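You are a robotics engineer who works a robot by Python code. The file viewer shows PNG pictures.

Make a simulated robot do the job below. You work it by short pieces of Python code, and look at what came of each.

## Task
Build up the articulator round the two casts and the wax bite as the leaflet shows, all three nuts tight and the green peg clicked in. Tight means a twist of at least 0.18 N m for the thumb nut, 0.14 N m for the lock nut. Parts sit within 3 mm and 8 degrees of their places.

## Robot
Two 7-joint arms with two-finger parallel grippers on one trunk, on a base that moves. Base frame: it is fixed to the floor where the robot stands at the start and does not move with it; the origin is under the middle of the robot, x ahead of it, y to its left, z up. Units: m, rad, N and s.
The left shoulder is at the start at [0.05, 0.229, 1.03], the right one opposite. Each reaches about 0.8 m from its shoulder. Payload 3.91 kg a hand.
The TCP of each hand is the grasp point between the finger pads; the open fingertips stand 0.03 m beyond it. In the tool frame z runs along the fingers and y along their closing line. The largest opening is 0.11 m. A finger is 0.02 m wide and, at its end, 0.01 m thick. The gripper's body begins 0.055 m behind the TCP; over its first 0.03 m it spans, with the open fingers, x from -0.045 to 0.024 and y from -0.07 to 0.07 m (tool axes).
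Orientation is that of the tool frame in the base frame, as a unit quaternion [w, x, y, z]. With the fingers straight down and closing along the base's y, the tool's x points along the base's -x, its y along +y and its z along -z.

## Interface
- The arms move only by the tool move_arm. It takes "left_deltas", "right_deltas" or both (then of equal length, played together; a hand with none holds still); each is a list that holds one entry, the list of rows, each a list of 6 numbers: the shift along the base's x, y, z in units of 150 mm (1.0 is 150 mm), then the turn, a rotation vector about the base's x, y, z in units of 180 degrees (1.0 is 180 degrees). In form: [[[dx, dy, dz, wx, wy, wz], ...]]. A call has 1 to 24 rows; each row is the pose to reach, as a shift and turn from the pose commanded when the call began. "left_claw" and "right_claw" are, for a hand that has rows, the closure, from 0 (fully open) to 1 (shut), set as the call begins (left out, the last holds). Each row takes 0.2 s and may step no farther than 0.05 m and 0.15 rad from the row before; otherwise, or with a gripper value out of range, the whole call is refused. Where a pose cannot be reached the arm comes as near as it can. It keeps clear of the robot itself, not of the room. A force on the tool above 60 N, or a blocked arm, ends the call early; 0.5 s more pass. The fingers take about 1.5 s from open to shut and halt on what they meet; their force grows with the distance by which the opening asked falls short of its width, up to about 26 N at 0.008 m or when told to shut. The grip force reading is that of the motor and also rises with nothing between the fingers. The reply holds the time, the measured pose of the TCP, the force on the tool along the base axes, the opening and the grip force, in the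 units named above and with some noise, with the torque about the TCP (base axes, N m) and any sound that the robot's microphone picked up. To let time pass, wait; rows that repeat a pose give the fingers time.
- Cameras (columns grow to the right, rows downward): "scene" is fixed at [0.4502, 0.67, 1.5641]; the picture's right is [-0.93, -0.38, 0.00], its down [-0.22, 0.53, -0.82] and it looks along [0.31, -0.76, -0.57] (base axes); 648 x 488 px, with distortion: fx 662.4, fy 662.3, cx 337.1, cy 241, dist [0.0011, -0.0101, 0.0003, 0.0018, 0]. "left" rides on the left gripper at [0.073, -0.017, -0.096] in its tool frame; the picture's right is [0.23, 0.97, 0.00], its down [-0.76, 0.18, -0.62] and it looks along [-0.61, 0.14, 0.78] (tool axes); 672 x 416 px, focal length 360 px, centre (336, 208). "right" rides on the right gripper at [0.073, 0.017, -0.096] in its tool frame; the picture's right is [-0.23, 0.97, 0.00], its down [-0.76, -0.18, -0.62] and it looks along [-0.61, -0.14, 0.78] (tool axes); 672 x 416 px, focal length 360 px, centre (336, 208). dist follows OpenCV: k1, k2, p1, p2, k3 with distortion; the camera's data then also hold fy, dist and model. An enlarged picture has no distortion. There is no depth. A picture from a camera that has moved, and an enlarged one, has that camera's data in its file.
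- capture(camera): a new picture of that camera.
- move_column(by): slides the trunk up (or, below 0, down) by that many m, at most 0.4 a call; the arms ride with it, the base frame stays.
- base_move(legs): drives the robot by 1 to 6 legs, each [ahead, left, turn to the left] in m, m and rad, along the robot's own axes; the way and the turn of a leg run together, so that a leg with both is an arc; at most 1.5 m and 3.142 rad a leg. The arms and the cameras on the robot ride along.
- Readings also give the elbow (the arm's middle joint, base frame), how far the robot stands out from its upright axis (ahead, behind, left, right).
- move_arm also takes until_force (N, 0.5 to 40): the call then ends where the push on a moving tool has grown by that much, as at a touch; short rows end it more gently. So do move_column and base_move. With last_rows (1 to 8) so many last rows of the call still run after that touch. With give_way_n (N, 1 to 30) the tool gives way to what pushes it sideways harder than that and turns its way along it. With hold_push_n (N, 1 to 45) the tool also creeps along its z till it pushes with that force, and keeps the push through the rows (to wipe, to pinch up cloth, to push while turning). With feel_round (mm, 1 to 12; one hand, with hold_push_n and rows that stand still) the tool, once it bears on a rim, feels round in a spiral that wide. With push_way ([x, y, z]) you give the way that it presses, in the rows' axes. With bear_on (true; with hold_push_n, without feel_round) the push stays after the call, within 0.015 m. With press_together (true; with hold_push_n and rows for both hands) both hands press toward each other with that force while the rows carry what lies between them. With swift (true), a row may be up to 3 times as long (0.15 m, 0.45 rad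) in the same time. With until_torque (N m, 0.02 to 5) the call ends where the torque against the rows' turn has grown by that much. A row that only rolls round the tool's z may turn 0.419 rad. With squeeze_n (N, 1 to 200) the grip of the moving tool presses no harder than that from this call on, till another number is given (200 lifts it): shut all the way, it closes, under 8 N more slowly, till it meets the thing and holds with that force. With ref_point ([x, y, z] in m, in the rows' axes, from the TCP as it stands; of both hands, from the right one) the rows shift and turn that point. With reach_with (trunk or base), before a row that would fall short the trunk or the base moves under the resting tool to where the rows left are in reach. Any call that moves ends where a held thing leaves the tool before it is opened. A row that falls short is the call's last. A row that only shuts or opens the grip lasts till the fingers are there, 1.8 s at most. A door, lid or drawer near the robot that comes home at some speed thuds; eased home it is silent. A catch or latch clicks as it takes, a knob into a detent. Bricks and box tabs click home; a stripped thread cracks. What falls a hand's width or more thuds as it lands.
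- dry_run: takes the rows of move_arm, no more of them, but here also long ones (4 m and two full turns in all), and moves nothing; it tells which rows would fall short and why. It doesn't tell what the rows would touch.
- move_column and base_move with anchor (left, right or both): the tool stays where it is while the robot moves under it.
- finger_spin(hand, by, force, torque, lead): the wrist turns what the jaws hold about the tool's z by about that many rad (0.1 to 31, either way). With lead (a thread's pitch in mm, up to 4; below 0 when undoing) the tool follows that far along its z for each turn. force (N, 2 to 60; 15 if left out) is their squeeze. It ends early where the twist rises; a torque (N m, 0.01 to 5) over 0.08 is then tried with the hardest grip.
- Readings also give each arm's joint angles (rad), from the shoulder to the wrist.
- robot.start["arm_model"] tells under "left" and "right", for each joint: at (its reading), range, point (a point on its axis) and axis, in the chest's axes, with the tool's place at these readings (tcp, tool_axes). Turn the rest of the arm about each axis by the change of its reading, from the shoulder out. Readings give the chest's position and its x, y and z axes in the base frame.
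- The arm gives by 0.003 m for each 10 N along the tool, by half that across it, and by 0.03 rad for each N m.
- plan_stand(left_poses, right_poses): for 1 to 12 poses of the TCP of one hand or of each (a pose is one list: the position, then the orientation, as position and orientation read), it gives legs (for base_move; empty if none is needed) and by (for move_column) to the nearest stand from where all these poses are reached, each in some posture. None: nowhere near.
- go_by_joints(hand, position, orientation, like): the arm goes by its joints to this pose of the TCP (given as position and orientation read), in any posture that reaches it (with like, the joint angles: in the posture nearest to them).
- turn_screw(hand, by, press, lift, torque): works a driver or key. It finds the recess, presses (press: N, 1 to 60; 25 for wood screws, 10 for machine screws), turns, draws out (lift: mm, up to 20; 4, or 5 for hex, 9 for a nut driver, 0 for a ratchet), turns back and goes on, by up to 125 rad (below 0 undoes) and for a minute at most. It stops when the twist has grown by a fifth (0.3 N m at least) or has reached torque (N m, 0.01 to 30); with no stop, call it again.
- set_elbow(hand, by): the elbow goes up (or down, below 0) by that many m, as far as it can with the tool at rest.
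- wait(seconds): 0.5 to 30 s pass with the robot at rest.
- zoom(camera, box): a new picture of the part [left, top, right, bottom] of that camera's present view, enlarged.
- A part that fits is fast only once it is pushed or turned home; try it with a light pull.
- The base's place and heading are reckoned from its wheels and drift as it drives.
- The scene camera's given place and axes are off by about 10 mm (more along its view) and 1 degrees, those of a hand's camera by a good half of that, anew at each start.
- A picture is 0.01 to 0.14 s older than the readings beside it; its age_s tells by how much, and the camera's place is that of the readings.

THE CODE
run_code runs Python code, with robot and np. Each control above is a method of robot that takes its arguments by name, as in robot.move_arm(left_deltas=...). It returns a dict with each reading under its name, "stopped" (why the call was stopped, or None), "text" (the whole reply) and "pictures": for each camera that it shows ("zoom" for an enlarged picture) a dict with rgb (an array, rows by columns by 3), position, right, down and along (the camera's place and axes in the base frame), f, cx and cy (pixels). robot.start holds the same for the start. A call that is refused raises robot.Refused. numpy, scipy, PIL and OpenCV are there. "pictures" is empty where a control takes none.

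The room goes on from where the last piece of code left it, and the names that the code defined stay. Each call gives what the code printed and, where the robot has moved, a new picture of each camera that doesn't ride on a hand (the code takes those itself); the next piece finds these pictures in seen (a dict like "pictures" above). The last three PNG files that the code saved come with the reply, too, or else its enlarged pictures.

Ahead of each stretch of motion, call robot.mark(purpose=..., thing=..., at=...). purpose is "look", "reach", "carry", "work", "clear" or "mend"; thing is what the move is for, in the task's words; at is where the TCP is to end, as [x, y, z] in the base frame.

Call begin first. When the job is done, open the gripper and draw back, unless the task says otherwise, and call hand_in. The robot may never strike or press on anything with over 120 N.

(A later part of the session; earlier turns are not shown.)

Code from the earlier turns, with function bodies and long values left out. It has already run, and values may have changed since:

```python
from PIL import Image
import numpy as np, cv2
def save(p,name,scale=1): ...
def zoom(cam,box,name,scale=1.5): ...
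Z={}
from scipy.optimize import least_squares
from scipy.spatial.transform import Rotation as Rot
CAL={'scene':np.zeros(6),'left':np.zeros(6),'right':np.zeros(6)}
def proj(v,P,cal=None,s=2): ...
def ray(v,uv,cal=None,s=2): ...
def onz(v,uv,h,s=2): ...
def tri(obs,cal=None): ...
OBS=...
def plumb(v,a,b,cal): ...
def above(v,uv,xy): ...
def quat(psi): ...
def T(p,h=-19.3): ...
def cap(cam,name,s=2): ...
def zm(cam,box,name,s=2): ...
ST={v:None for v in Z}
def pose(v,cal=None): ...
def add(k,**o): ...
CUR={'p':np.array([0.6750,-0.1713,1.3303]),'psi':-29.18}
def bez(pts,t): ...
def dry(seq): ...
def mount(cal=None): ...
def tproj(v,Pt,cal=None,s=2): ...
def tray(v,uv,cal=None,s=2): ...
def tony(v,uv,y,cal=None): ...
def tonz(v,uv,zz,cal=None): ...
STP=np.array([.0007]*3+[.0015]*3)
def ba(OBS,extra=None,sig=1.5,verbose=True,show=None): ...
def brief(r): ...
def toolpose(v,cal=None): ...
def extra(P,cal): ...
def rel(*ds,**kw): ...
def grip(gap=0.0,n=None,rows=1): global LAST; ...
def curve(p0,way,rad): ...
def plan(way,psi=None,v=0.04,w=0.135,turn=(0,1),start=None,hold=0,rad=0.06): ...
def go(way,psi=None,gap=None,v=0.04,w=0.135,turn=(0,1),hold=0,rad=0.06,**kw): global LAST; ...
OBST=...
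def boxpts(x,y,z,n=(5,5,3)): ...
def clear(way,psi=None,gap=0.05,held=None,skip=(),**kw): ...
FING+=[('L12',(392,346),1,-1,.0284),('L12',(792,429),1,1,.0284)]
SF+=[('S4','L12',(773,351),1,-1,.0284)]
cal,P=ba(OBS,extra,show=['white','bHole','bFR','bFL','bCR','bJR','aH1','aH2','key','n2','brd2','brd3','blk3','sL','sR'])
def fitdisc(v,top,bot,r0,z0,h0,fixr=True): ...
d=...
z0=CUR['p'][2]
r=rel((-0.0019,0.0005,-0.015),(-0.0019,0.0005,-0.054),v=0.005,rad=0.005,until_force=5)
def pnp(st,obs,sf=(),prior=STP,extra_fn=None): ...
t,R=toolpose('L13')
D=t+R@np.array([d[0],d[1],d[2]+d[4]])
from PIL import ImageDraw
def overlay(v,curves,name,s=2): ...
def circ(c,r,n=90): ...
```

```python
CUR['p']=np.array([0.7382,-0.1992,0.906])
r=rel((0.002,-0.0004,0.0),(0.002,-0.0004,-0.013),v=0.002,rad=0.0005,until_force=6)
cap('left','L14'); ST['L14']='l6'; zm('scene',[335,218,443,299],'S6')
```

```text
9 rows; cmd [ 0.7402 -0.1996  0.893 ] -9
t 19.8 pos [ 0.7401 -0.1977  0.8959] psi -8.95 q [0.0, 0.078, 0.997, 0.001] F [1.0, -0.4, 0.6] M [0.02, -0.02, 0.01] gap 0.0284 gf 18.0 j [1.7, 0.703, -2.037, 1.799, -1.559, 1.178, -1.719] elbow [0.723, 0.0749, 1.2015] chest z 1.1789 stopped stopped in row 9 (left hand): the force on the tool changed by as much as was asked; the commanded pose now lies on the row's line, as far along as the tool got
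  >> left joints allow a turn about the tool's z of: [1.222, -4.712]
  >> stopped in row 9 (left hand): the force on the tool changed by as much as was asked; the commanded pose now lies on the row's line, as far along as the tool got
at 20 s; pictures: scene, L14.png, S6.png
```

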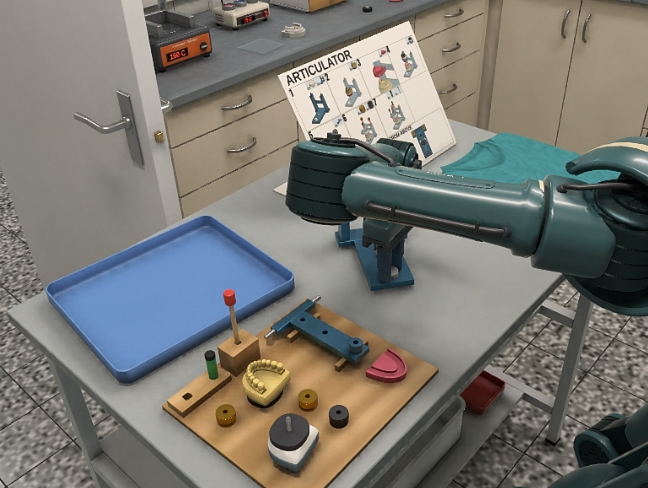

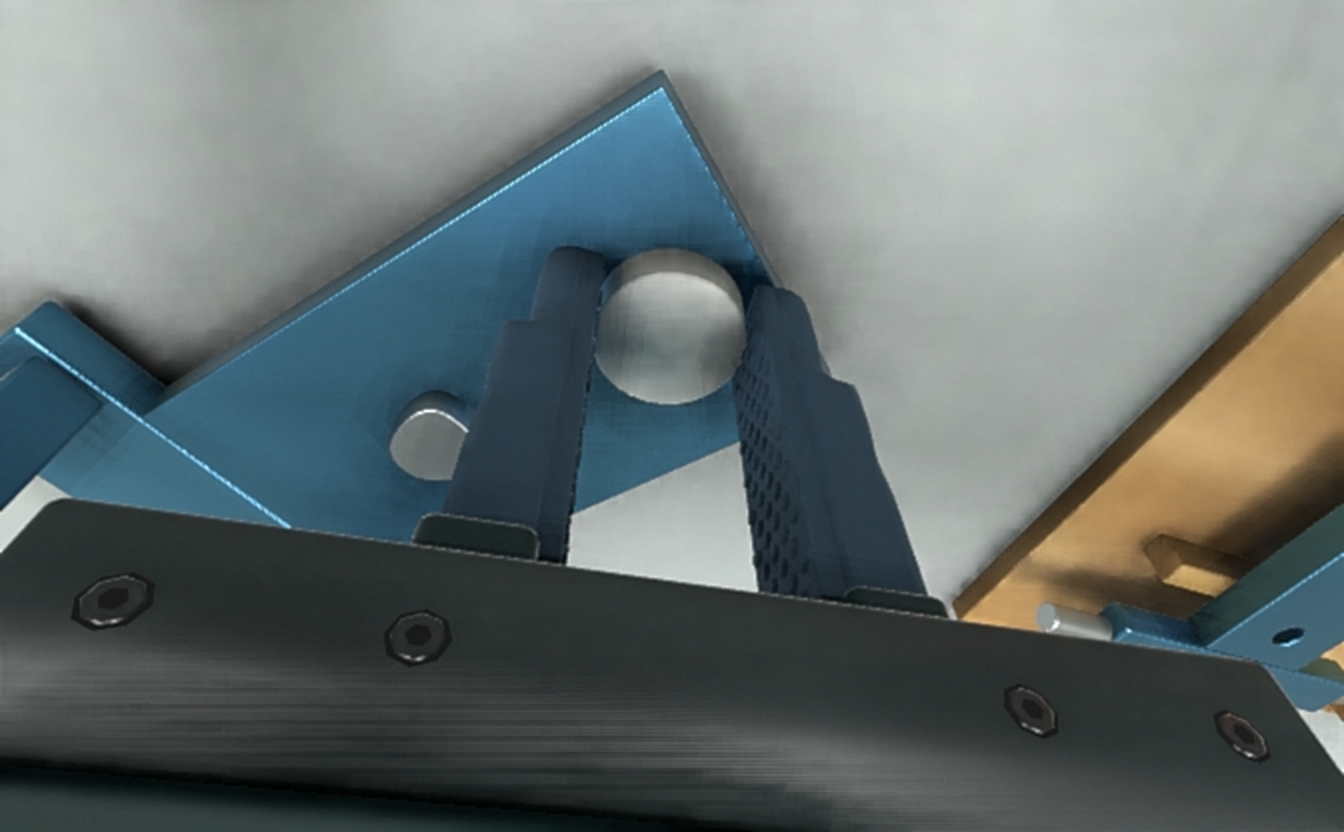

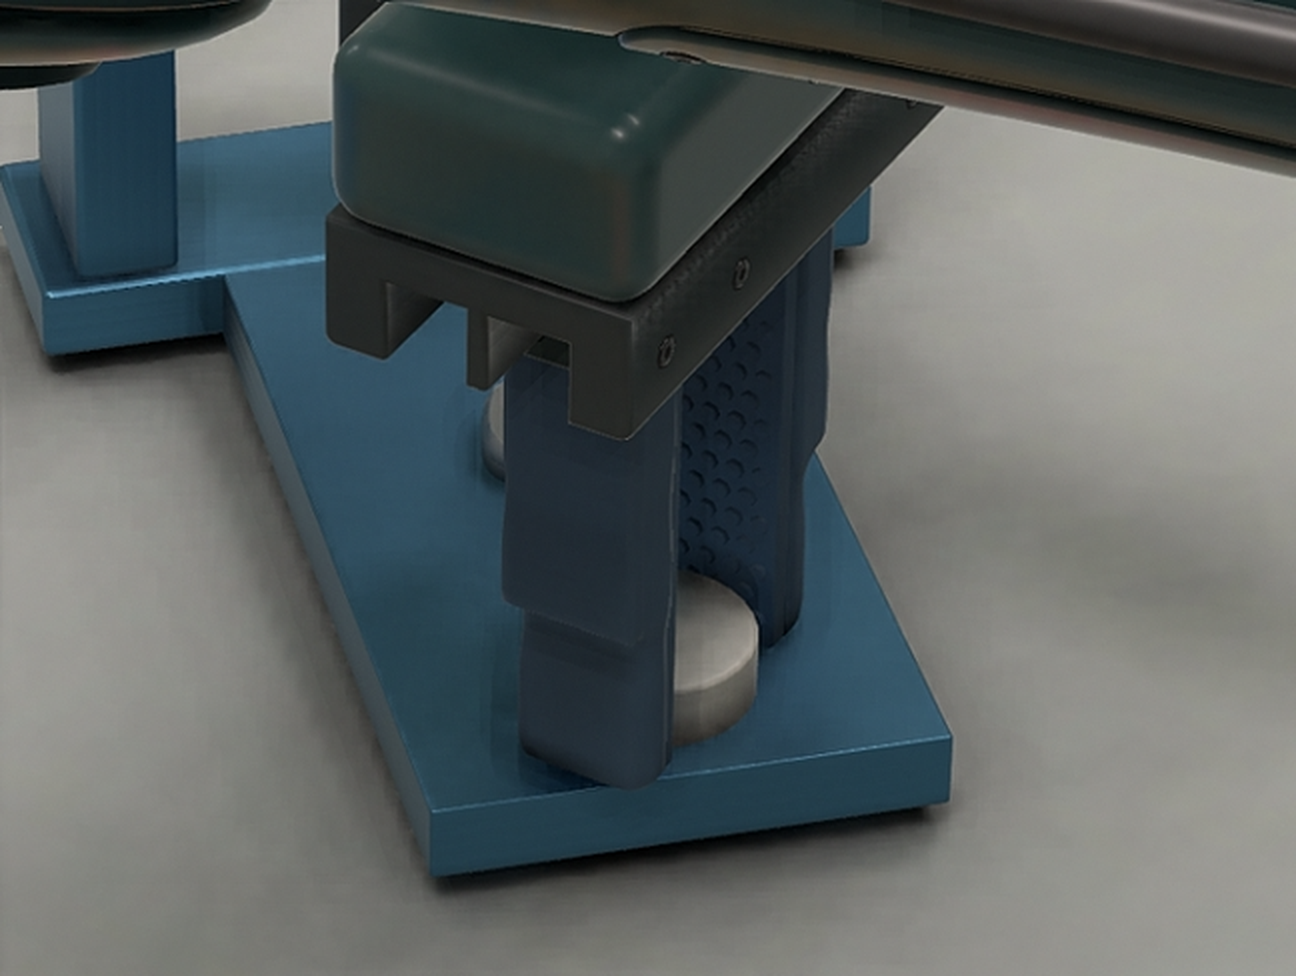

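```python
f_=P['bFR']-P['bJR']; f2=P['bFL']-P['bJL']; g_=P['bCL']-P['bCR']; s_=P['sL']-P['sR']; e_=P['bFL']-P['bFR']
for n,a,o in [('side',f_,0),('side',f2,0),('cross',g_,90),('studs',s_,90),('front',e_,90)]: print(n,np.degrees(np.arctan2(a[1],a[0]))+o,np.linalg.norm(a))
AH=124.6; AU=np.array([np.cos(np.radians(AH)),np.sin(np.radians(AH)),0]); AV=np.array([-AU[1],AU[0],0])
def A(p): q=np.asarray(p)-P['bHole']; return np.array([q@AU,q@AV,q[2]])
for k in ['bFL','bFR','bJL','bJR','bCL','bCR','sL','sR','key']: print(k,A(P[k]))
im=np.asarray(Z['L3']['rgb']).astype(int); m=((np.abs(im[...,0]-im[...,2])<25)&(im[...,0]>120)).astype(np.uint8)
n,lab=cv2.connectedComponents(m); kk=lab==lab[268,386]
cs,_=cv2.findContours(kk.astype(np.uint8),cv2.RETR_EXTERNAL,cv2.CHAIN_APPROX_NONE); c=cs[0][:,0]
K=np.array([A(onz('L3',(2*u+1,2*v+1),0.873)) for u,v in c]); print('key bbox',K.min(0),K.max(0)); M=cv2.moments((K[:,:2]*1000).astype(np.float32)); kc=np.array([M['m10'],M['m01']])/M['m00']/1000; print('centroid',kc)
a=np.degrees(np.arctan2(K[:,1]-kc[1],K[:,0]-kc[0])); rr=np.hypot(K[:,1]-kc[1],K[:,0]-kc[0])
print([(b,round(1000*rr[np.abs((a-b+180)%360-180)<6].mean(),1)) for b in range(-180,180,20)])
print('lip',[A(tri({'h':a,'L4':b})) for a,b in [((243,320),(940,641)),((349,308),(860,591)),((931,236),(358,252)),((1036,224),(266,191))]])
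print('post back',[A(tri({'h':a,'L4':b})) for a,b in [((202,218),(825,773)),((307,206),(745,722)),((879,136),(252,406)),((980,125),(157,345))]])
LC={'cL':{'c':(603,568),'L5':(1134,86)},'cR':{'c':(891,262),'L5':(866,108)},'mL':{'c':(552,408),'L5':(1113,151)},'mR':{'c':(776,177),'L5':(915,175)},'gLo':{'c':(562,533),'L5':(1120,121)},'gRi':{'c':(795,303),'L5':(926,139)}}
for k,o in LC.items(): p=tri(o); print(k,p,[(proj(v,p)-uv).round() for v,uv in o.items()])
for k in ['aH1','aH2','aBoss','aF1','aF2']: print(k,P[k])
ax1=tri({'e':(41,572),'L5':(562,490)}); ax2=tri({'e':(688,82),'L5':(67,487)}); print(ax1,ax2,np.linalg.norm(ax1-ax2),np.linalg.norm(((ax1+ax2)/2-P['aH2'])[:2]),np.linalg.norm((P['aBoss']-P['aH2'])[:2]))
```

```text
side 124.46266706565045 0.13528505315874173
side 124.4165930509571 0.13525989335819105
cross 124.54059980839577 0.13011693719014789
studs 124.64457412178241 0.10400978578993805
front 124.3879874059453 0.07524848740486
bFL [ 0.0217 -0.0377 -0.0002]
bFR [ 0.022   0.0376 -0.    ]
bJL [-0.1136 -0.0373  0.    ]
bJR [-0.1133  0.0379  0.    ]
bCL [-0.1152 -0.0646 -0.0001]
bCR [-0.1151  0.0655 -0.    ]
sL [-0.138  -0.0517  0.1236]
sR [-0.1381  0.0523  0.1235]
key [-0.0585  0.0005  0.0066]
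key bbox [-0.0697 -0.0092  0.0066] [-0.0499  0.0103  0.0066]
centroid [-0.0592  0.0005]
[(-180, np.float64(10.4)), (-160, np.float64(10.3)), (-140, np.float64(9.7)), (-120, np.float64(9.0)), (-100, np.float64(9.0)), (-80, np.float64(9.7)), (-60, np.float64(10.5)), (-40, np.float64(10.4)), (-20, np.float64(9.5)), (0, np.float64(9.1)), (20, np.float64(9.5)), (40, np.float64(10.3)), (60, np.float64(10.7)), (80, np.float64(9.6)), (100, np.float64(9.0)), (120, np.float64(9.0)), (140, np.float64(9.5)), (160, np.float64(10.3))]
lip [array([-0.1167, -0.0594,  0.1103]), array([-0.1169, -0.044 ,  0.1104]), array([-0.1169,  0.0444,  0.1101]), array([-0.1165,  0.0597,  0.1105])]
post back [array([-0.1481, -0.0594,  0.1102]), array([-0.1478, -0.0437,  0.1104]), array([-0.1477,  0.0445,  0.1105]), array([-0.1477,  0.0603,  0.1103])]
cL [0.7941 0.1448 0.8927] [array([-5., -3.]), array([-1., -3.])]
cR [0.7843 0.0899 0.8909] [array([7., 3.]), array([1., 4.])]
mL [0.8032 0.1357 0.9049] [array([3., 1.]), array([0., 2.])]
mR [0.7962 0.0947 0.9049] [array([4., 2.]), array([0., 2.])]
gLo [0.8005 0.1424 0.8933] [array([-5., -3.]), array([-1., -3.])]
gRi [0.7922 0.1016 0.8933] [array([-5., -2.]), array([-1., -3.])]
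aH1 [ 0.8212 -0.0259  0.8802]
aH2 [ 0.777  -0.0125  0.8802]
aBoss [0.7196 0.0053 0.8955]
aF1 [ 0.7035 -0.0074  0.8802]
aF2 [0.7132 0.0247 0.8801]
[0.8578 0.028  0.8766] [ 0.8222 -0.0908  0.8757] 0.12408343834331485 0.06577494249882278 0.06010040561651981
at 20 s; pictures: none, as the robot has not moved
```

```python
CUR['p']=np.array([0.7402,-0.1993,0.896])
robot.mark(purpose='clear',thing='white incisal table',at=[0.740,-0.199,0.95])
grip(0.04)
c=CUR['p']; LCp=np.array([0.812,0.1135])
way=[(c[0],c[1],0.99),(LCp[0]-0.012,LCp[1]-0.01,1.0),(LCp[0],LCp[1],0.965)]
kw=dict(rad=[(0.06,0.09),(0.08,0.03)],v=0.043)
m=clear(way,-10,gap=0.085,**kw)
if m>0.008:
    robot.mark(purpose='reach',thing='lower cast',at=[LCp[0],LCp[1],0.909])
    go(way,-10,gap=0.085,**kw)
    cap('left','L15'); ST['L15']='l7'; zm('left',[216,10,456,160],'L16'); ST['L16']='l7'; zm('scene',[335,218,443,299],'S7')
```

```text
t 20.3 pos [ 0.74   -0.1976  0.8958] psi -8.83 q [-0.001, 0.077, 0.997, 0.001] F [-0.8, 0.2, 0.1] M [0.02, -0.02, -0.03] gap 0.0406 gf 0.0 j [1.7, 0.703, -2.037, 1.799, -1.559, 1.178, -1.719] elbow [0.723, 0.0749, 1.2015] chest z 1.1789 stopped None
  >> left joints allow a turn about the tool's z of: [1.222, -4.712]
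11 rows; near: {('fing', 'lower'): 0.0274}
11 rows; cmd [0.812  0.1135 0.965 ] -10
t 23.3 pos [0.8123 0.1152 0.9645] psi -10.10 q [-0.001, 0.088, 0.996, 0.001] F [-0.6, -0.1, -0.1] M [-0.03, 0.0, 0.01] gap 0.0848 gf 0.2 j [1.883, 1.595, -1.958, 1.824, -1.597, 1.503, -2.578] elbow [0.5785, 0.2993, 1.1784] chest z 1.1799 stopped None
  >> left joints allow a turn about the tool's z of: [0.349, -5.585]
at 23 s; pictures: scene, L15.png, L16.png, S7.png
```

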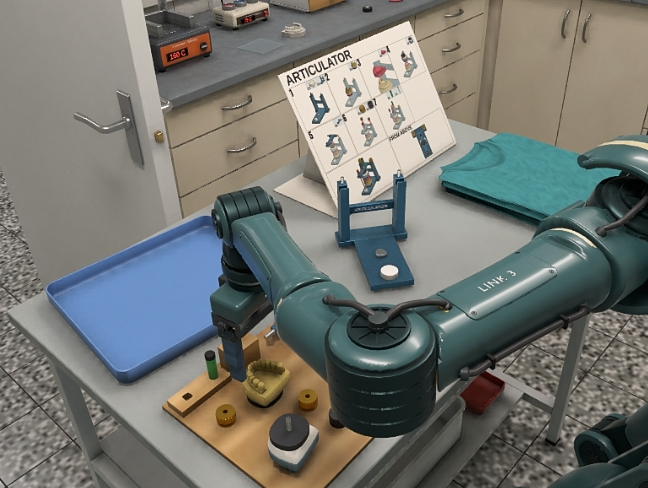

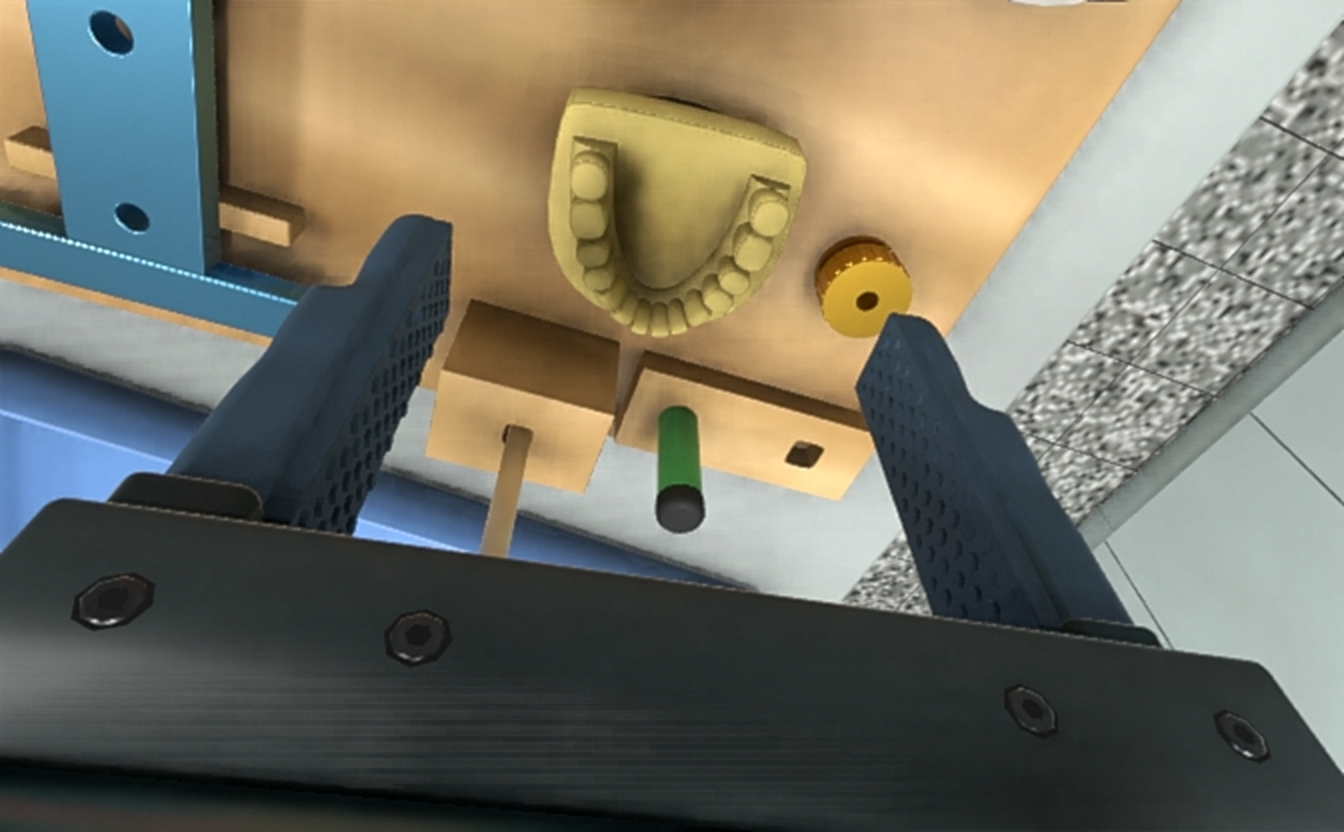

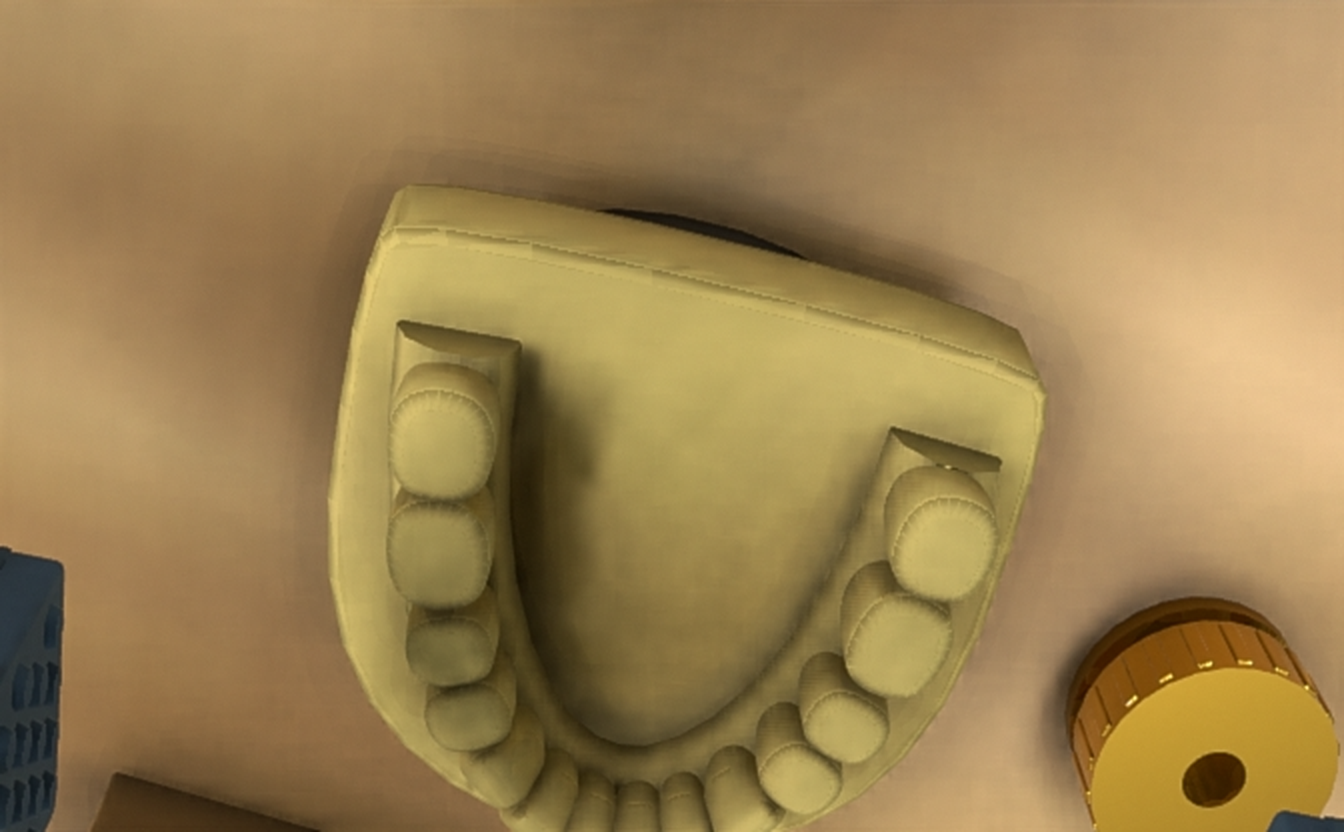

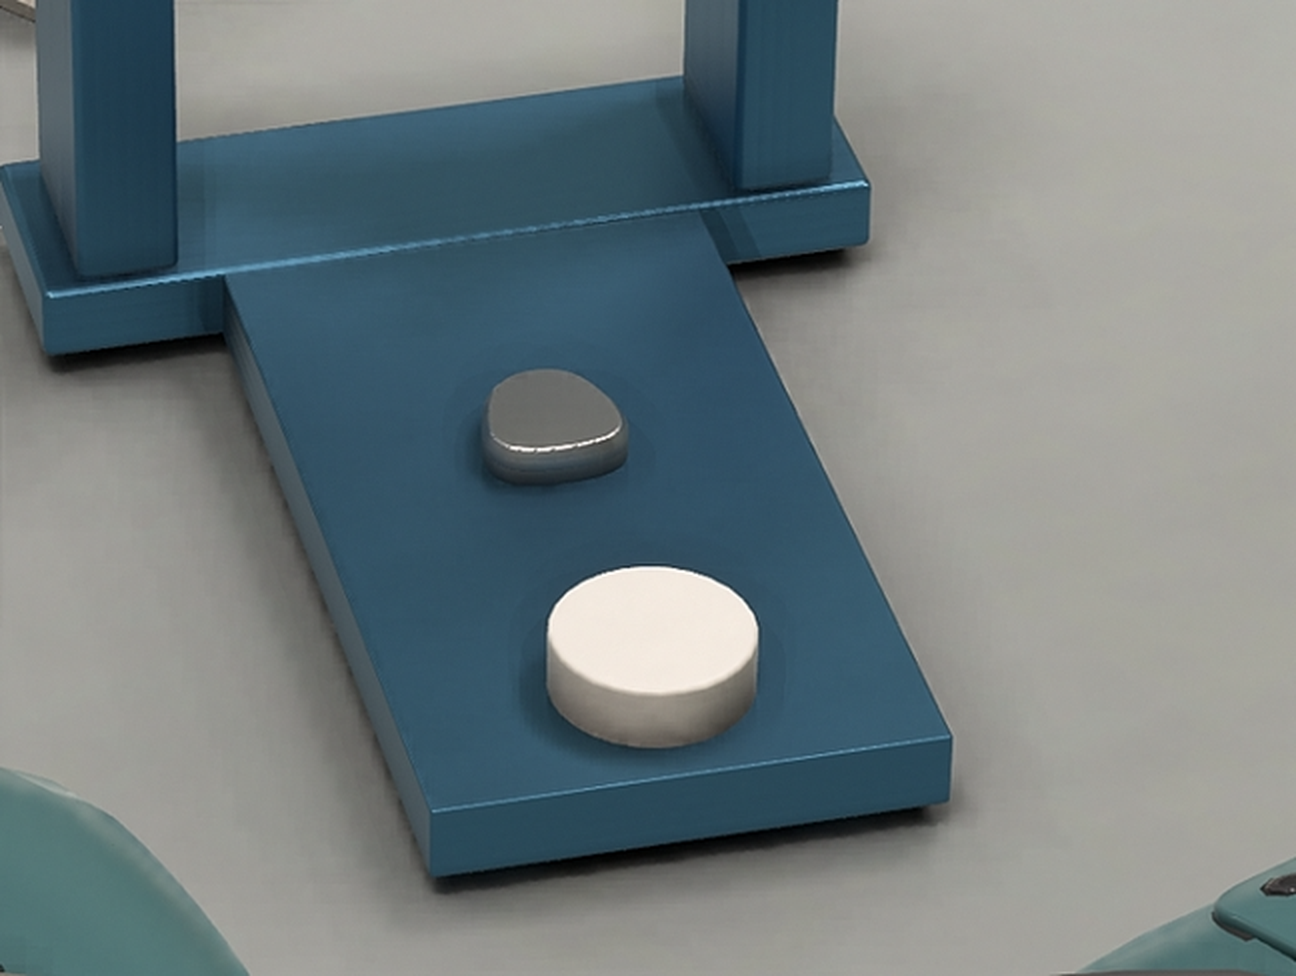

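```python
add('aH1',L15=(131,217)); add('aH2',L15=(111,32)); add('blk1',L15=(613,415)); add('blk2',L15=(439,369)); add('blk3',L15=(585,492)); add('rk2',L15=(839,500)); add('n2',L16=(1214,779))
add('gLo',c=(562,533),L16=(1000,458)); add('gRi',c=(795,303),L16=(520,342),L5=(924,137)); add('gLi',c=(620,481),L16=(892,428),L5=(1072,122)); add('gRo',c=(843,248),L16=(400,321),L5=(877,145))
add('mR',c=(776,177),L5=(915,175),L16=(442,447)); add('mL',c=(552,408),L5=(1113,151),L16=(943,550))
add('bFR',L13=(661,88)); add('bCR',L13=(53,317)); add('bJR',L13=(170,400))
cal,P=ba(OBS,extra,show=['bHole','aH1','aH2','n2','blk1','blk2','blk3','rk2','gLo','gLi','gRi','gRo','mR','mL','sL','sR']); CAL.update(cal)
t,R=toolpose('L16'); print('tool',t)
for a,b in [('gLo','gRo'),('gLi','gRi'),('mL','mR')]: e=P[a]-P[b]; print(np.degrees(np.arctan2(e[1],e[0]))-90,np.linalg.norm(e),(P[a]+P[b])/2)
def frame(o,h):
    u=np.array([np.cos(np.radians(h)),np.sin(np.radians(h)),0]); v=np.array([-u[1],u[0],0]); return lambda p: np.array([(p-o)@u,(p-o)@v,p[2]-o[2]])
o=(P['gLo']+P['gRo']+P['gLi']+P['gRi'])/4; F=frame(o,-9.8); zt=o[2]; zb=P['brd2'][2]
print('top outline'); [print(F(onz('L16',uv,zt-0.001))*1000) for uv in [(386,228),(358,300),(340,400),(329,500),(331,580),(345,650),(385,725),(440,775),(1046,395),(1022,500),(995,590),(960,680),(910,755),(850,800)]]
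print('plate'); [print(F(onz('c',uv,zb))*1000) for uv in [(386,595),(400,630),(440,665),(500,690),(570,699),(640,690),(700,664),(760,620),(800,570),(815,525)]]
print(F(onz('L16',(700,222),zb))*1000,F(onz('L16',(606,209),zb))*1000,F(onz('L16',(805,257),zb))*1000,F(onz('L5',(793,225),zb))*1000)
print('front',F(onz('L15',(657,337),P['mL'][2]))*1000)
```

```text
cost 74.81831073021365
scene [ 0.0025 -0.0062  0.0105  0.0008 -0.0276  0.0105]
left [-0.0005  0.0004 -0.0004 -0.0048  0.0036  0.0105]
right [ 0.0018 -0.0008  0.0104  0.0061 -0.0026  0.0003]
drift [ 0.0015 -0.0011  0.     -0.      0.      0.0085]
fing [ 0.      0.0006 -0.0001 -0.     -0.     -0.    ]
l0 [-0.0001 -0.0001  0.0002 -0.0005 -0.0002  0.0001]
l1 [ 0.0004  0.0001  0.0005  0.0001 -0.0003 -0.0018]
l2 [-0.0005  0.0005  0.0004  0.0006  0.0009  0.0007]
l3 [ 0.0005  0.     -0.0009 -0.0003  0.0001 -0.0009]
l4 [ 0.0005  0.0002 -0.0004  0.0006 -0.0003  0.0002]
l5 [-0.0007 -0.      0.0007 -0.0005  0.0001 -0.0003]
l7 [-0.0002 -0.0009 -0.0004 -0.0001 -0.0004  0.0011]
r0 [ 0.0001  0.     -0.0002 -0.      0.0003 -0.0001]
fing [ 0.  1. -0.  1.  1. -0.  0.  3. -0.  0. -1. -1.  1. -9.  0.  1. -3. -1.]
sd left [0.0003 0.0004 0.0006 0.0017 0.0016 0.0011]
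bHole [ 0.74   -0.1988  0.8663] [('g', (0, 0)), ('R1', (0, 0)), ('L3', (1, 0)), ('L12', (0, 0))]
aH1 [ 0.8214 -0.0256  0.8802] [('e', (0, 0)), ('R2', (0, -1)), ('L5', (0, 0)), ('L11', (0, 0)), ('L15', (1, 1))]
aH2 [ 0.7773 -0.0121  0.8802] [('e', (1, 0)), ('R2', (0, -1)), ('L1', (0, 1)), ('L5', (0, 0)), ('L11', (0, 1)), ('L15', (0, 1))]
n2 [0.8408 0.1741 0.8751] [('c', (0, 0)), ('L5', (-1, 0)), ('L9', (1, 0)), ('L16', (0, 0))]
blk1 [0.8688 0.1007 0.8978] [('a', (0, 1)), ('L5', (-1, 0)), ('L15', (1, 1))]
blk2 [0.8545 0.0532 0.8973] [('a', (1, -1)), ('L5', (1, 1)), ('L15', (2, 0))]
blk3 [0.9005 0.0913 0.8978] [('a', (-1, 0)), ('L5', (-2, -2)), ('L6', (0, 0)), ('L9', (1, 0)), ('L15', (-1, 1))]
rk2 [0.9292 0.1842 0.8695] [('a', (-2, -1)), ('L7', (1, -2)), ('L15', (1, 0))]
gLo [0.8004 0.1426 0.8929] [('c', (0, 0)), ('L16', (0, 0))]
gLi [0.7984 0.133  0.8926] [('c', (-1, -1)), ('L16', (0, 0)), ('L5', (-1, -2))]
gRi [0.7925 0.1015 0.8927] [('c', (-1, -1)), ('L16', (1, -1)), ('L5', (-2, -1))]
gRo [0.7912 0.0916 0.8927] [('c', (-1, -1)), ('L16', (1, 0)), ('L5', (-2, -1))]
mR [0.7966 0.0958 0.9057] [('c', (0, 1)), ('L5', (6, 3)), ('L16', (-1, 0))]
mL [0.8036 0.1365 0.9054] [('c', (1, 1)), ('L5', (4, 2)), ('L16', (-1, 0))]
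sL [ 0.8609 -0.2832  0.9897] [('h', (0, 0)), ('L4', (0, 0))]
sR [ 0.7753 -0.3424  0.9896] [('h', (0, 0)), ('L4', (0, 0))]
tool [0.8116 0.1141 0.9644]
-10.242518809184844 0.05176654738841864 [0.7958 0.1171 0.8928]
-10.620095402321397 0.032111398770538264 [0.7954 0.1172 0.8926]
-9.706286873976424 0.04131883702043711 [0.8001 0.1161 0.9056]
top outline
[ -6.6311 -28.0931  -1.    ]
[ -0.5517 -29.6036  -1.    ]
[  7.968  -30.0912  -1.    ]
[ 16.908  -30.0142  -1.    ]
[ 24.2821 -29.0048  -1.    ]
[ 30.8265 -26.9798  -1.    ]
[ 37.6983 -22.4022  -1.    ]
[ 41.913  -16.5609  -1.    ]
[-5.2041 28.2419 -1.    ]
[ 4.0068 29.2423 -1.    ]
[12.5389 29.5869 -1.    ]
[21.7563 29.2234 -1.    ]
[30.3043 26.9537 -1.    ]
[36.2663 22.6833 -1.    ]
plate
[ 34.5798  20.6269 -35.0003]
[ 29.8043  23.8985 -35.0003]
[ 22.5101  25.5526 -35.0003]
[ 14.256   24.8136 -35.0003]
[  6.5527  21.6111 -35.0003]
[  0.5127  16.3082 -35.0003]
[ -3.0101   9.5881 -35.0003]
[ -4.9139   0.6572 -35.0003]
[ -4.2963  -7.8808 -35.0003]
[ -1.6284 -14.3622 -35.0003]
[ -3.6549  -0.7348 -35.0003] [ -2.8746  -9.8179 -35.0003] [ -2.6943   9.9972 -35.0003] [ 25.4742 -23.6498 -35.0003]
front [41.0206  1.9711 12.7042]
at 23 s; pictures: none, as the robot has not moved
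```

```python
LO=o.copy(); LH=-10.2
uL=tri({'d':(563,833),'L1':(1065,562)}); uR=tri({'d':(822,436),'L1':(853,520)}); us=tri({'d':(470,419),'L1':(932,664)}); print(uL,uR,us)
e=uL-uR; UH=np.degrees(np.arctan2(e[1],e[0]))-90; print(UH,np.linalg.norm(e))
ut=above('d',(457,272),us); print('stud top',ut)
FU=frame(us,UH)
print('corners',FU(uL)*1000,FU(uR)*1000)
for uv in [(230,460),(245,400),(290,320),(350,258),(420,227),(485,221),(560,232),(640,270),(700,330),(712,380),(700,440),(660,510),(610,570),(540,608),(460,621),(380,608),(300,570),(245,515)]:
    q=FU(onz('d',uv,us[2]))*1000; print(q[:2].round(1),round(np.hypot(*q[:2]),1),round(np.degrees(np.arctan2(q[1],q[0]))))
print('band'); 
for uv in [(216,610),(226,655),(255,695),(297,730),(353,764),(424,795),(482,818),(630,753),(680,680),(740,588)]: print(FU(onz('d',uv,uL[2]))*1000)
print('band bottom',above('d',(568,915),uL))
```

```text
[0.7108 0.2199 0.8859] [0.7082 0.1634 0.8847] [0.7349 0.1904 0.9058]
-2.683523641356288 0.056643648755471045
stud top [0.7347 0.1902 0.9276]
corners [-25.4654  28.437  -19.9448] [-25.4654 -28.1936 -21.1612]
[19.4 15.5] 24.8 39
[21.9  8.2] 23.4 20
[23.  -2.8] 23.1 -7
[ 21.4 -12.6] 24.8 -31
[ 16.7 -19.4] 25.6 -49
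[ 10.8 -22.9] 25.4 -65
[  2.9 -25. ] 25.1 -83
[ -7.2 -24. ] 25.1 -107
[-16.7 -19.6] 25.8 -130
[-20.9 -14.4] 25.4 -145
[-23.4  -7. ] 24.4 -163
[-23.8   2.5] 23.9 174
[-22.7  11.2] 25.4 154
[-18.5  18.3] 26.0 135
[-12.   23.1] 26.0 117
[-3.9 25.1] 25.4 99
[ 5.8 24.4] 25.1 77
[14.4 20.8] 25.3 55
band
[ 20.6334  19.439  -19.9448]
[ 16.7899  23.8777 -19.9448]
[ 11.5269  26.9116 -19.9448]
[  5.4162  28.8254 -19.9448]
[ -1.8772  30.0167 -19.9448]
[-10.3128  30.2425 -19.9448]
[-17.0171  30.1823 -19.9448]
[-26.9074  16.9805 -19.9448]
[-27.3305   6.9309 -19.9448]
[-27.5896  -5.8611 -19.9448]
band bottom [0.7111 0.2201 0.8729]
at 23 s; pictures: none, as the robot has not moved
```

```python
def u_(h): return np.array([np.cos(np.radians(h)),np.sin(np.radians(h)),0.])
LCc=LO+0.0193*u_(LH); LCc[2]=zb
way=[(0.8111,0.1138,0.95),(0.8111,0.1138,0.9096)]
clear(way,-10.2,gap=0.085,skip=('lower',),v=0.022,rad=0.01)
r=go(way,-10.2,v=0.022,rad=0.01)
if not r['stopped'] and abs(r['left_wrist_force'][2])<4: r=grip(0,24)
cap('left','L17'); ST['L17']='l8'; zm('left',[206,70,476,237],'L18'); ST['L18']='l8'; zm('scene',[215,350,323,431],'S8')
```

```text
4 rows; near: {('body', 'pin'): 0.0189}
4 rows; cmd [0.8111 0.1138 0.9096] -10.2
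t 24.4 pos [0.8123 0.114  0.9084] psi -9.98 q [-0.001, 0.087, 0.996, 0.001] F [-0.6, 0.3, -0.2] M [0.02, -0.02, 0.04] gap 0.0848 gf 0.0 j [1.766, 1.564, -2.026, 1.796, -1.628, 1.319, -2.569] elbow [0.588, 0.2939, 1.1732] chest z 1.1799 stopped None
  >> left joints allow a turn about the tool's z of: [0.349, -5.585]
t 25.6 pos [0.8122 0.1141 0.9086] psi -9.98 q [-0.001, 0.087, 0.996, 0.002] F [-0.4, 0.7, 0.0] M [-0.01, -0.03, -0.01] gap 0.0595 gf 26.3 j [1.766, 1.564, -2.026, 1.796, -1.63, 1.321, -2.567] elbow [0.588, 0.2939, 1.1732] chest z 1.1799 stopped None
  >> left joints allow a turn about the tool's z of: [0.349, -5.585]
at 26 s; pictures: scene, L17.png, L18.png, S8.png
```

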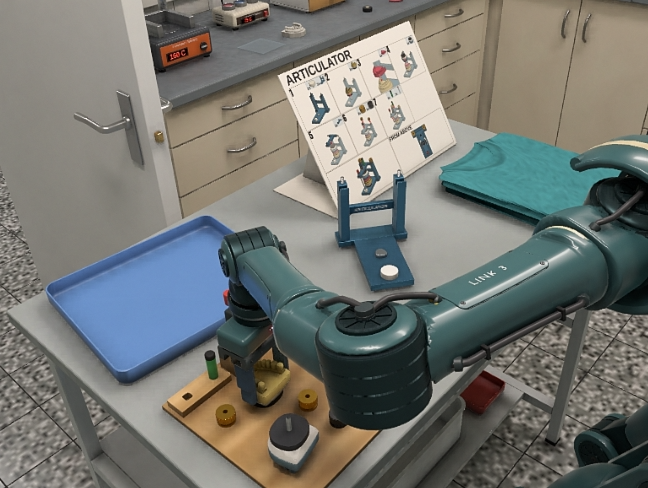

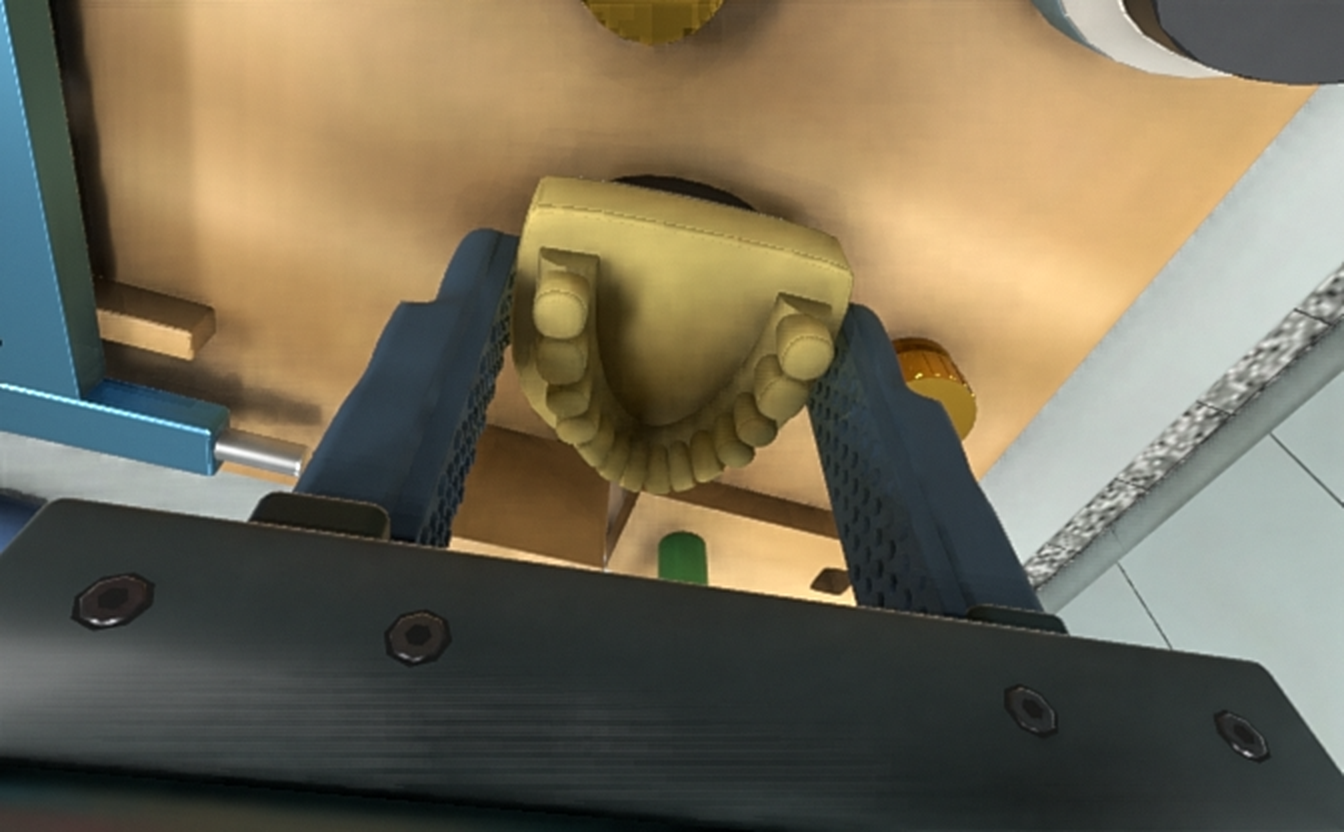

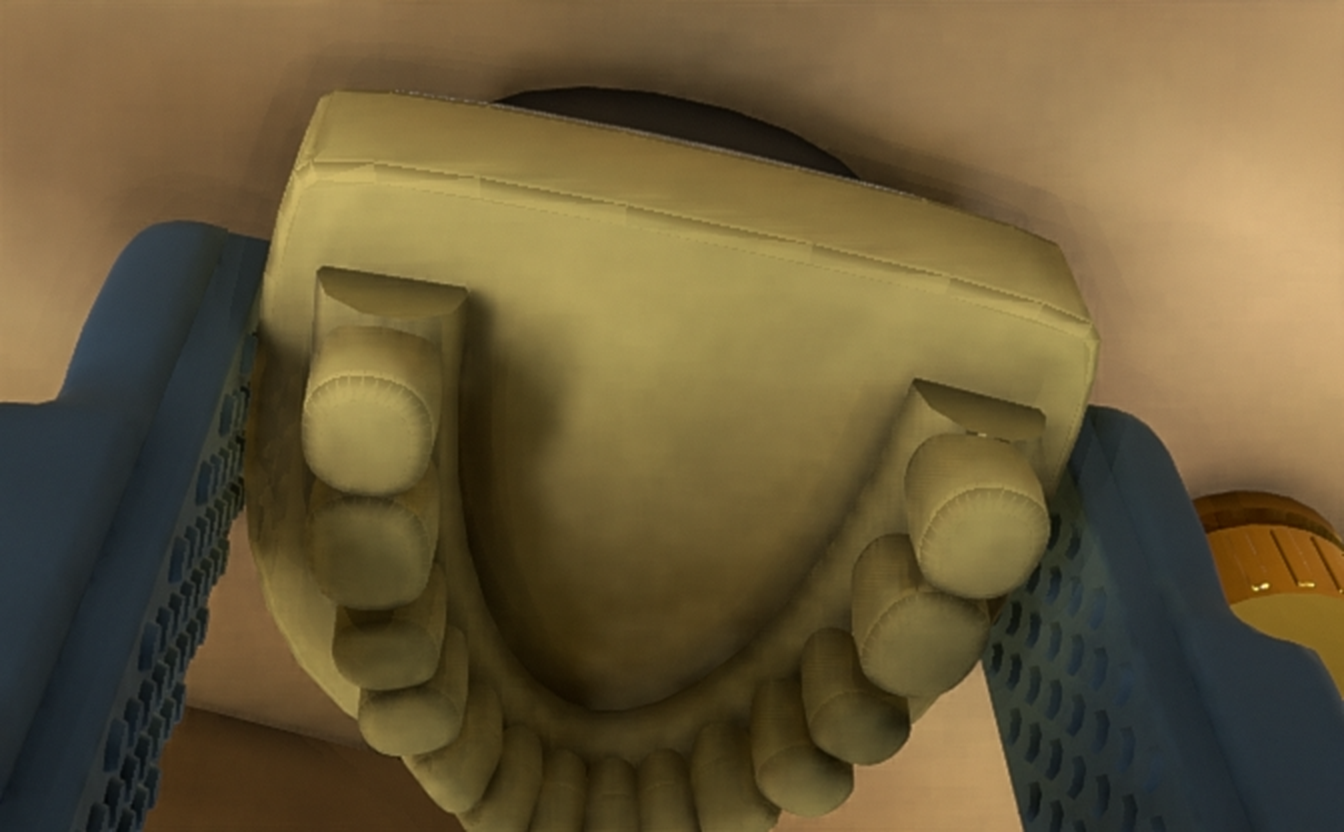

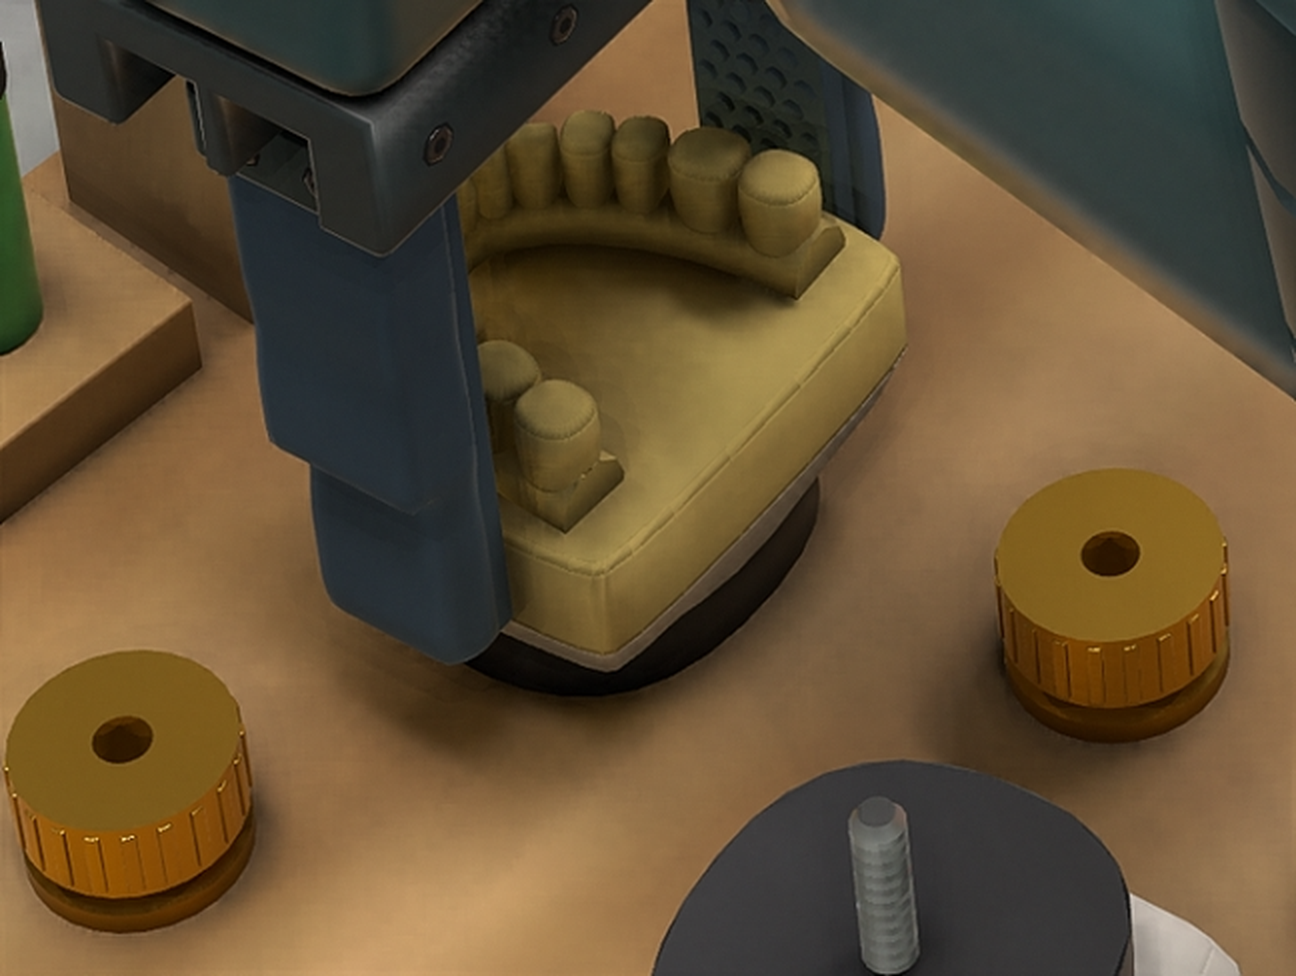

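```python
def Rz(h): return Rot.from_euler('z',h,degrees=True).as_matrix()
LM={k:Rz(-LH)@(P[k]-LCc) for k in ['gLo','gLi','gRi','gRo','mR','mL']}
FLIP=np.diag([-1.,1,-1])
def inhand(M,obs,x0,pri=(1,1,0.001,0.02,0.02,1)):
    def f(x):
        Rm=FLIP@cv2.Rodrigues(x[3:].copy())[0]
        return np.concatenate([(tproj(v,x[:3]+Rm@M[k])-uv)/2 for v,k,uv in obs]+[(x-x0)/np.array(pri)])
    s=least_squares(f,x0,x_scale=0.001); print('in hand',s.x[:3],'rot deg',np.degrees(s.x[3:]),'res',s.fun.round(1)); return s.x[:3],FLIP@cv2.Rodrigues(s.x[3:].copy())[0]
LHp,LHR=inhand(LM,[('L18','gRo',(319,267)),('L18','gRi',(467,288)),('L18','gLi',(915,378)),('L18','gLo',(1045,410)),('L18','mR',(367,433)),('L18','mL',(982,541))],np.array([-0.004,0,0.051,0,0,0]))
AH=124.5; AU=u_(AH); AV=u_(AH+90)
KEY=P['bHole']-0.0595*AU+0.0003*AV; print('key',KEY)
yaw=np.degrees(Rot.from_matrix(FLIP@LHR).as_rotvec()[2]); psi=AH-yaw
T_=KEY-Rz(psi)@FLIP@LHp; print(T_,psi)
OBST['whiteT']=(0.74,-0.1988,.015,.877)
c=CUR['p']; way=[(c[0]-0.005,c[1],0.995),(T_[0]-0.012,T_[1]+0.018,0.995),(T_[0],T_[1],T_[2]+0.022)]
kw=dict(rad=[(0.06,0.08),(0.09,0.04)],turn=(0.1,0.85),v=0.04,w=0.142)
m=clear(way,psi,gap=0.06,held=(0.03,0.051),skip=('lower',),**kw)
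```

```text
in hand [-0.0041 -0.0001  0.0507] rot deg [-0.1709 -1.021   0.2482] res [ 0.8 -0.5  0.  -0.1  0.1 -0.  -0.3 -0.  -0.6  0.8  0.  -0.2 -0.  -0.  -0.3 -0.1 -0.9  0. ]
key [ 0.7735 -0.248   0.8663]
[ 0.7757 -0.2515  0.9169] 124.25178399166904
21 rows; near: {('body', 'pin'): 0.0189, ('held', 'block'): 0.0123, ('held', 'upper'): 0.0291, ('held', 'whiteT'): 0.0216, ('held', 'postL'): 0.03}
at 26 s; pictures: none, as the robot has not moved
```

```python
robot.mark(purpose='carry',thing='lower cast',at=[float(x) for x in T_])
r=go(way,psi,**kw)
cap('left','L19'); ST['L19']='l9'; zm('left',[206,70,476,237],'L20'); ST['L20']='l9'; zm('scene',[327,205,435,286],'S9')
```

```text
21 rows; cmd [ 0.7757 -0.2515  0.9389] 124.25178399166904
t 30.2 pos [ 0.7763 -0.2519  0.9389] psi -235.69 q [0.001, 0.884, -0.467, -0.001] F [-0.1, 0.6, -1.8] M [0.0, -0.02, -0.01] gap 0.0595 gf 25.8 j [1.681, 0.571, -1.888, 1.55, -1.466, 1.314, 0.489] elbow [0.729, 0.0386, 1.2025] chest z 1.1792 stopped None
  >> left joints allow a turn about the tool's z of: [3.491, -2.443]
at 30 s; pictures: scene, L19.png, L20.png, S9.png
```

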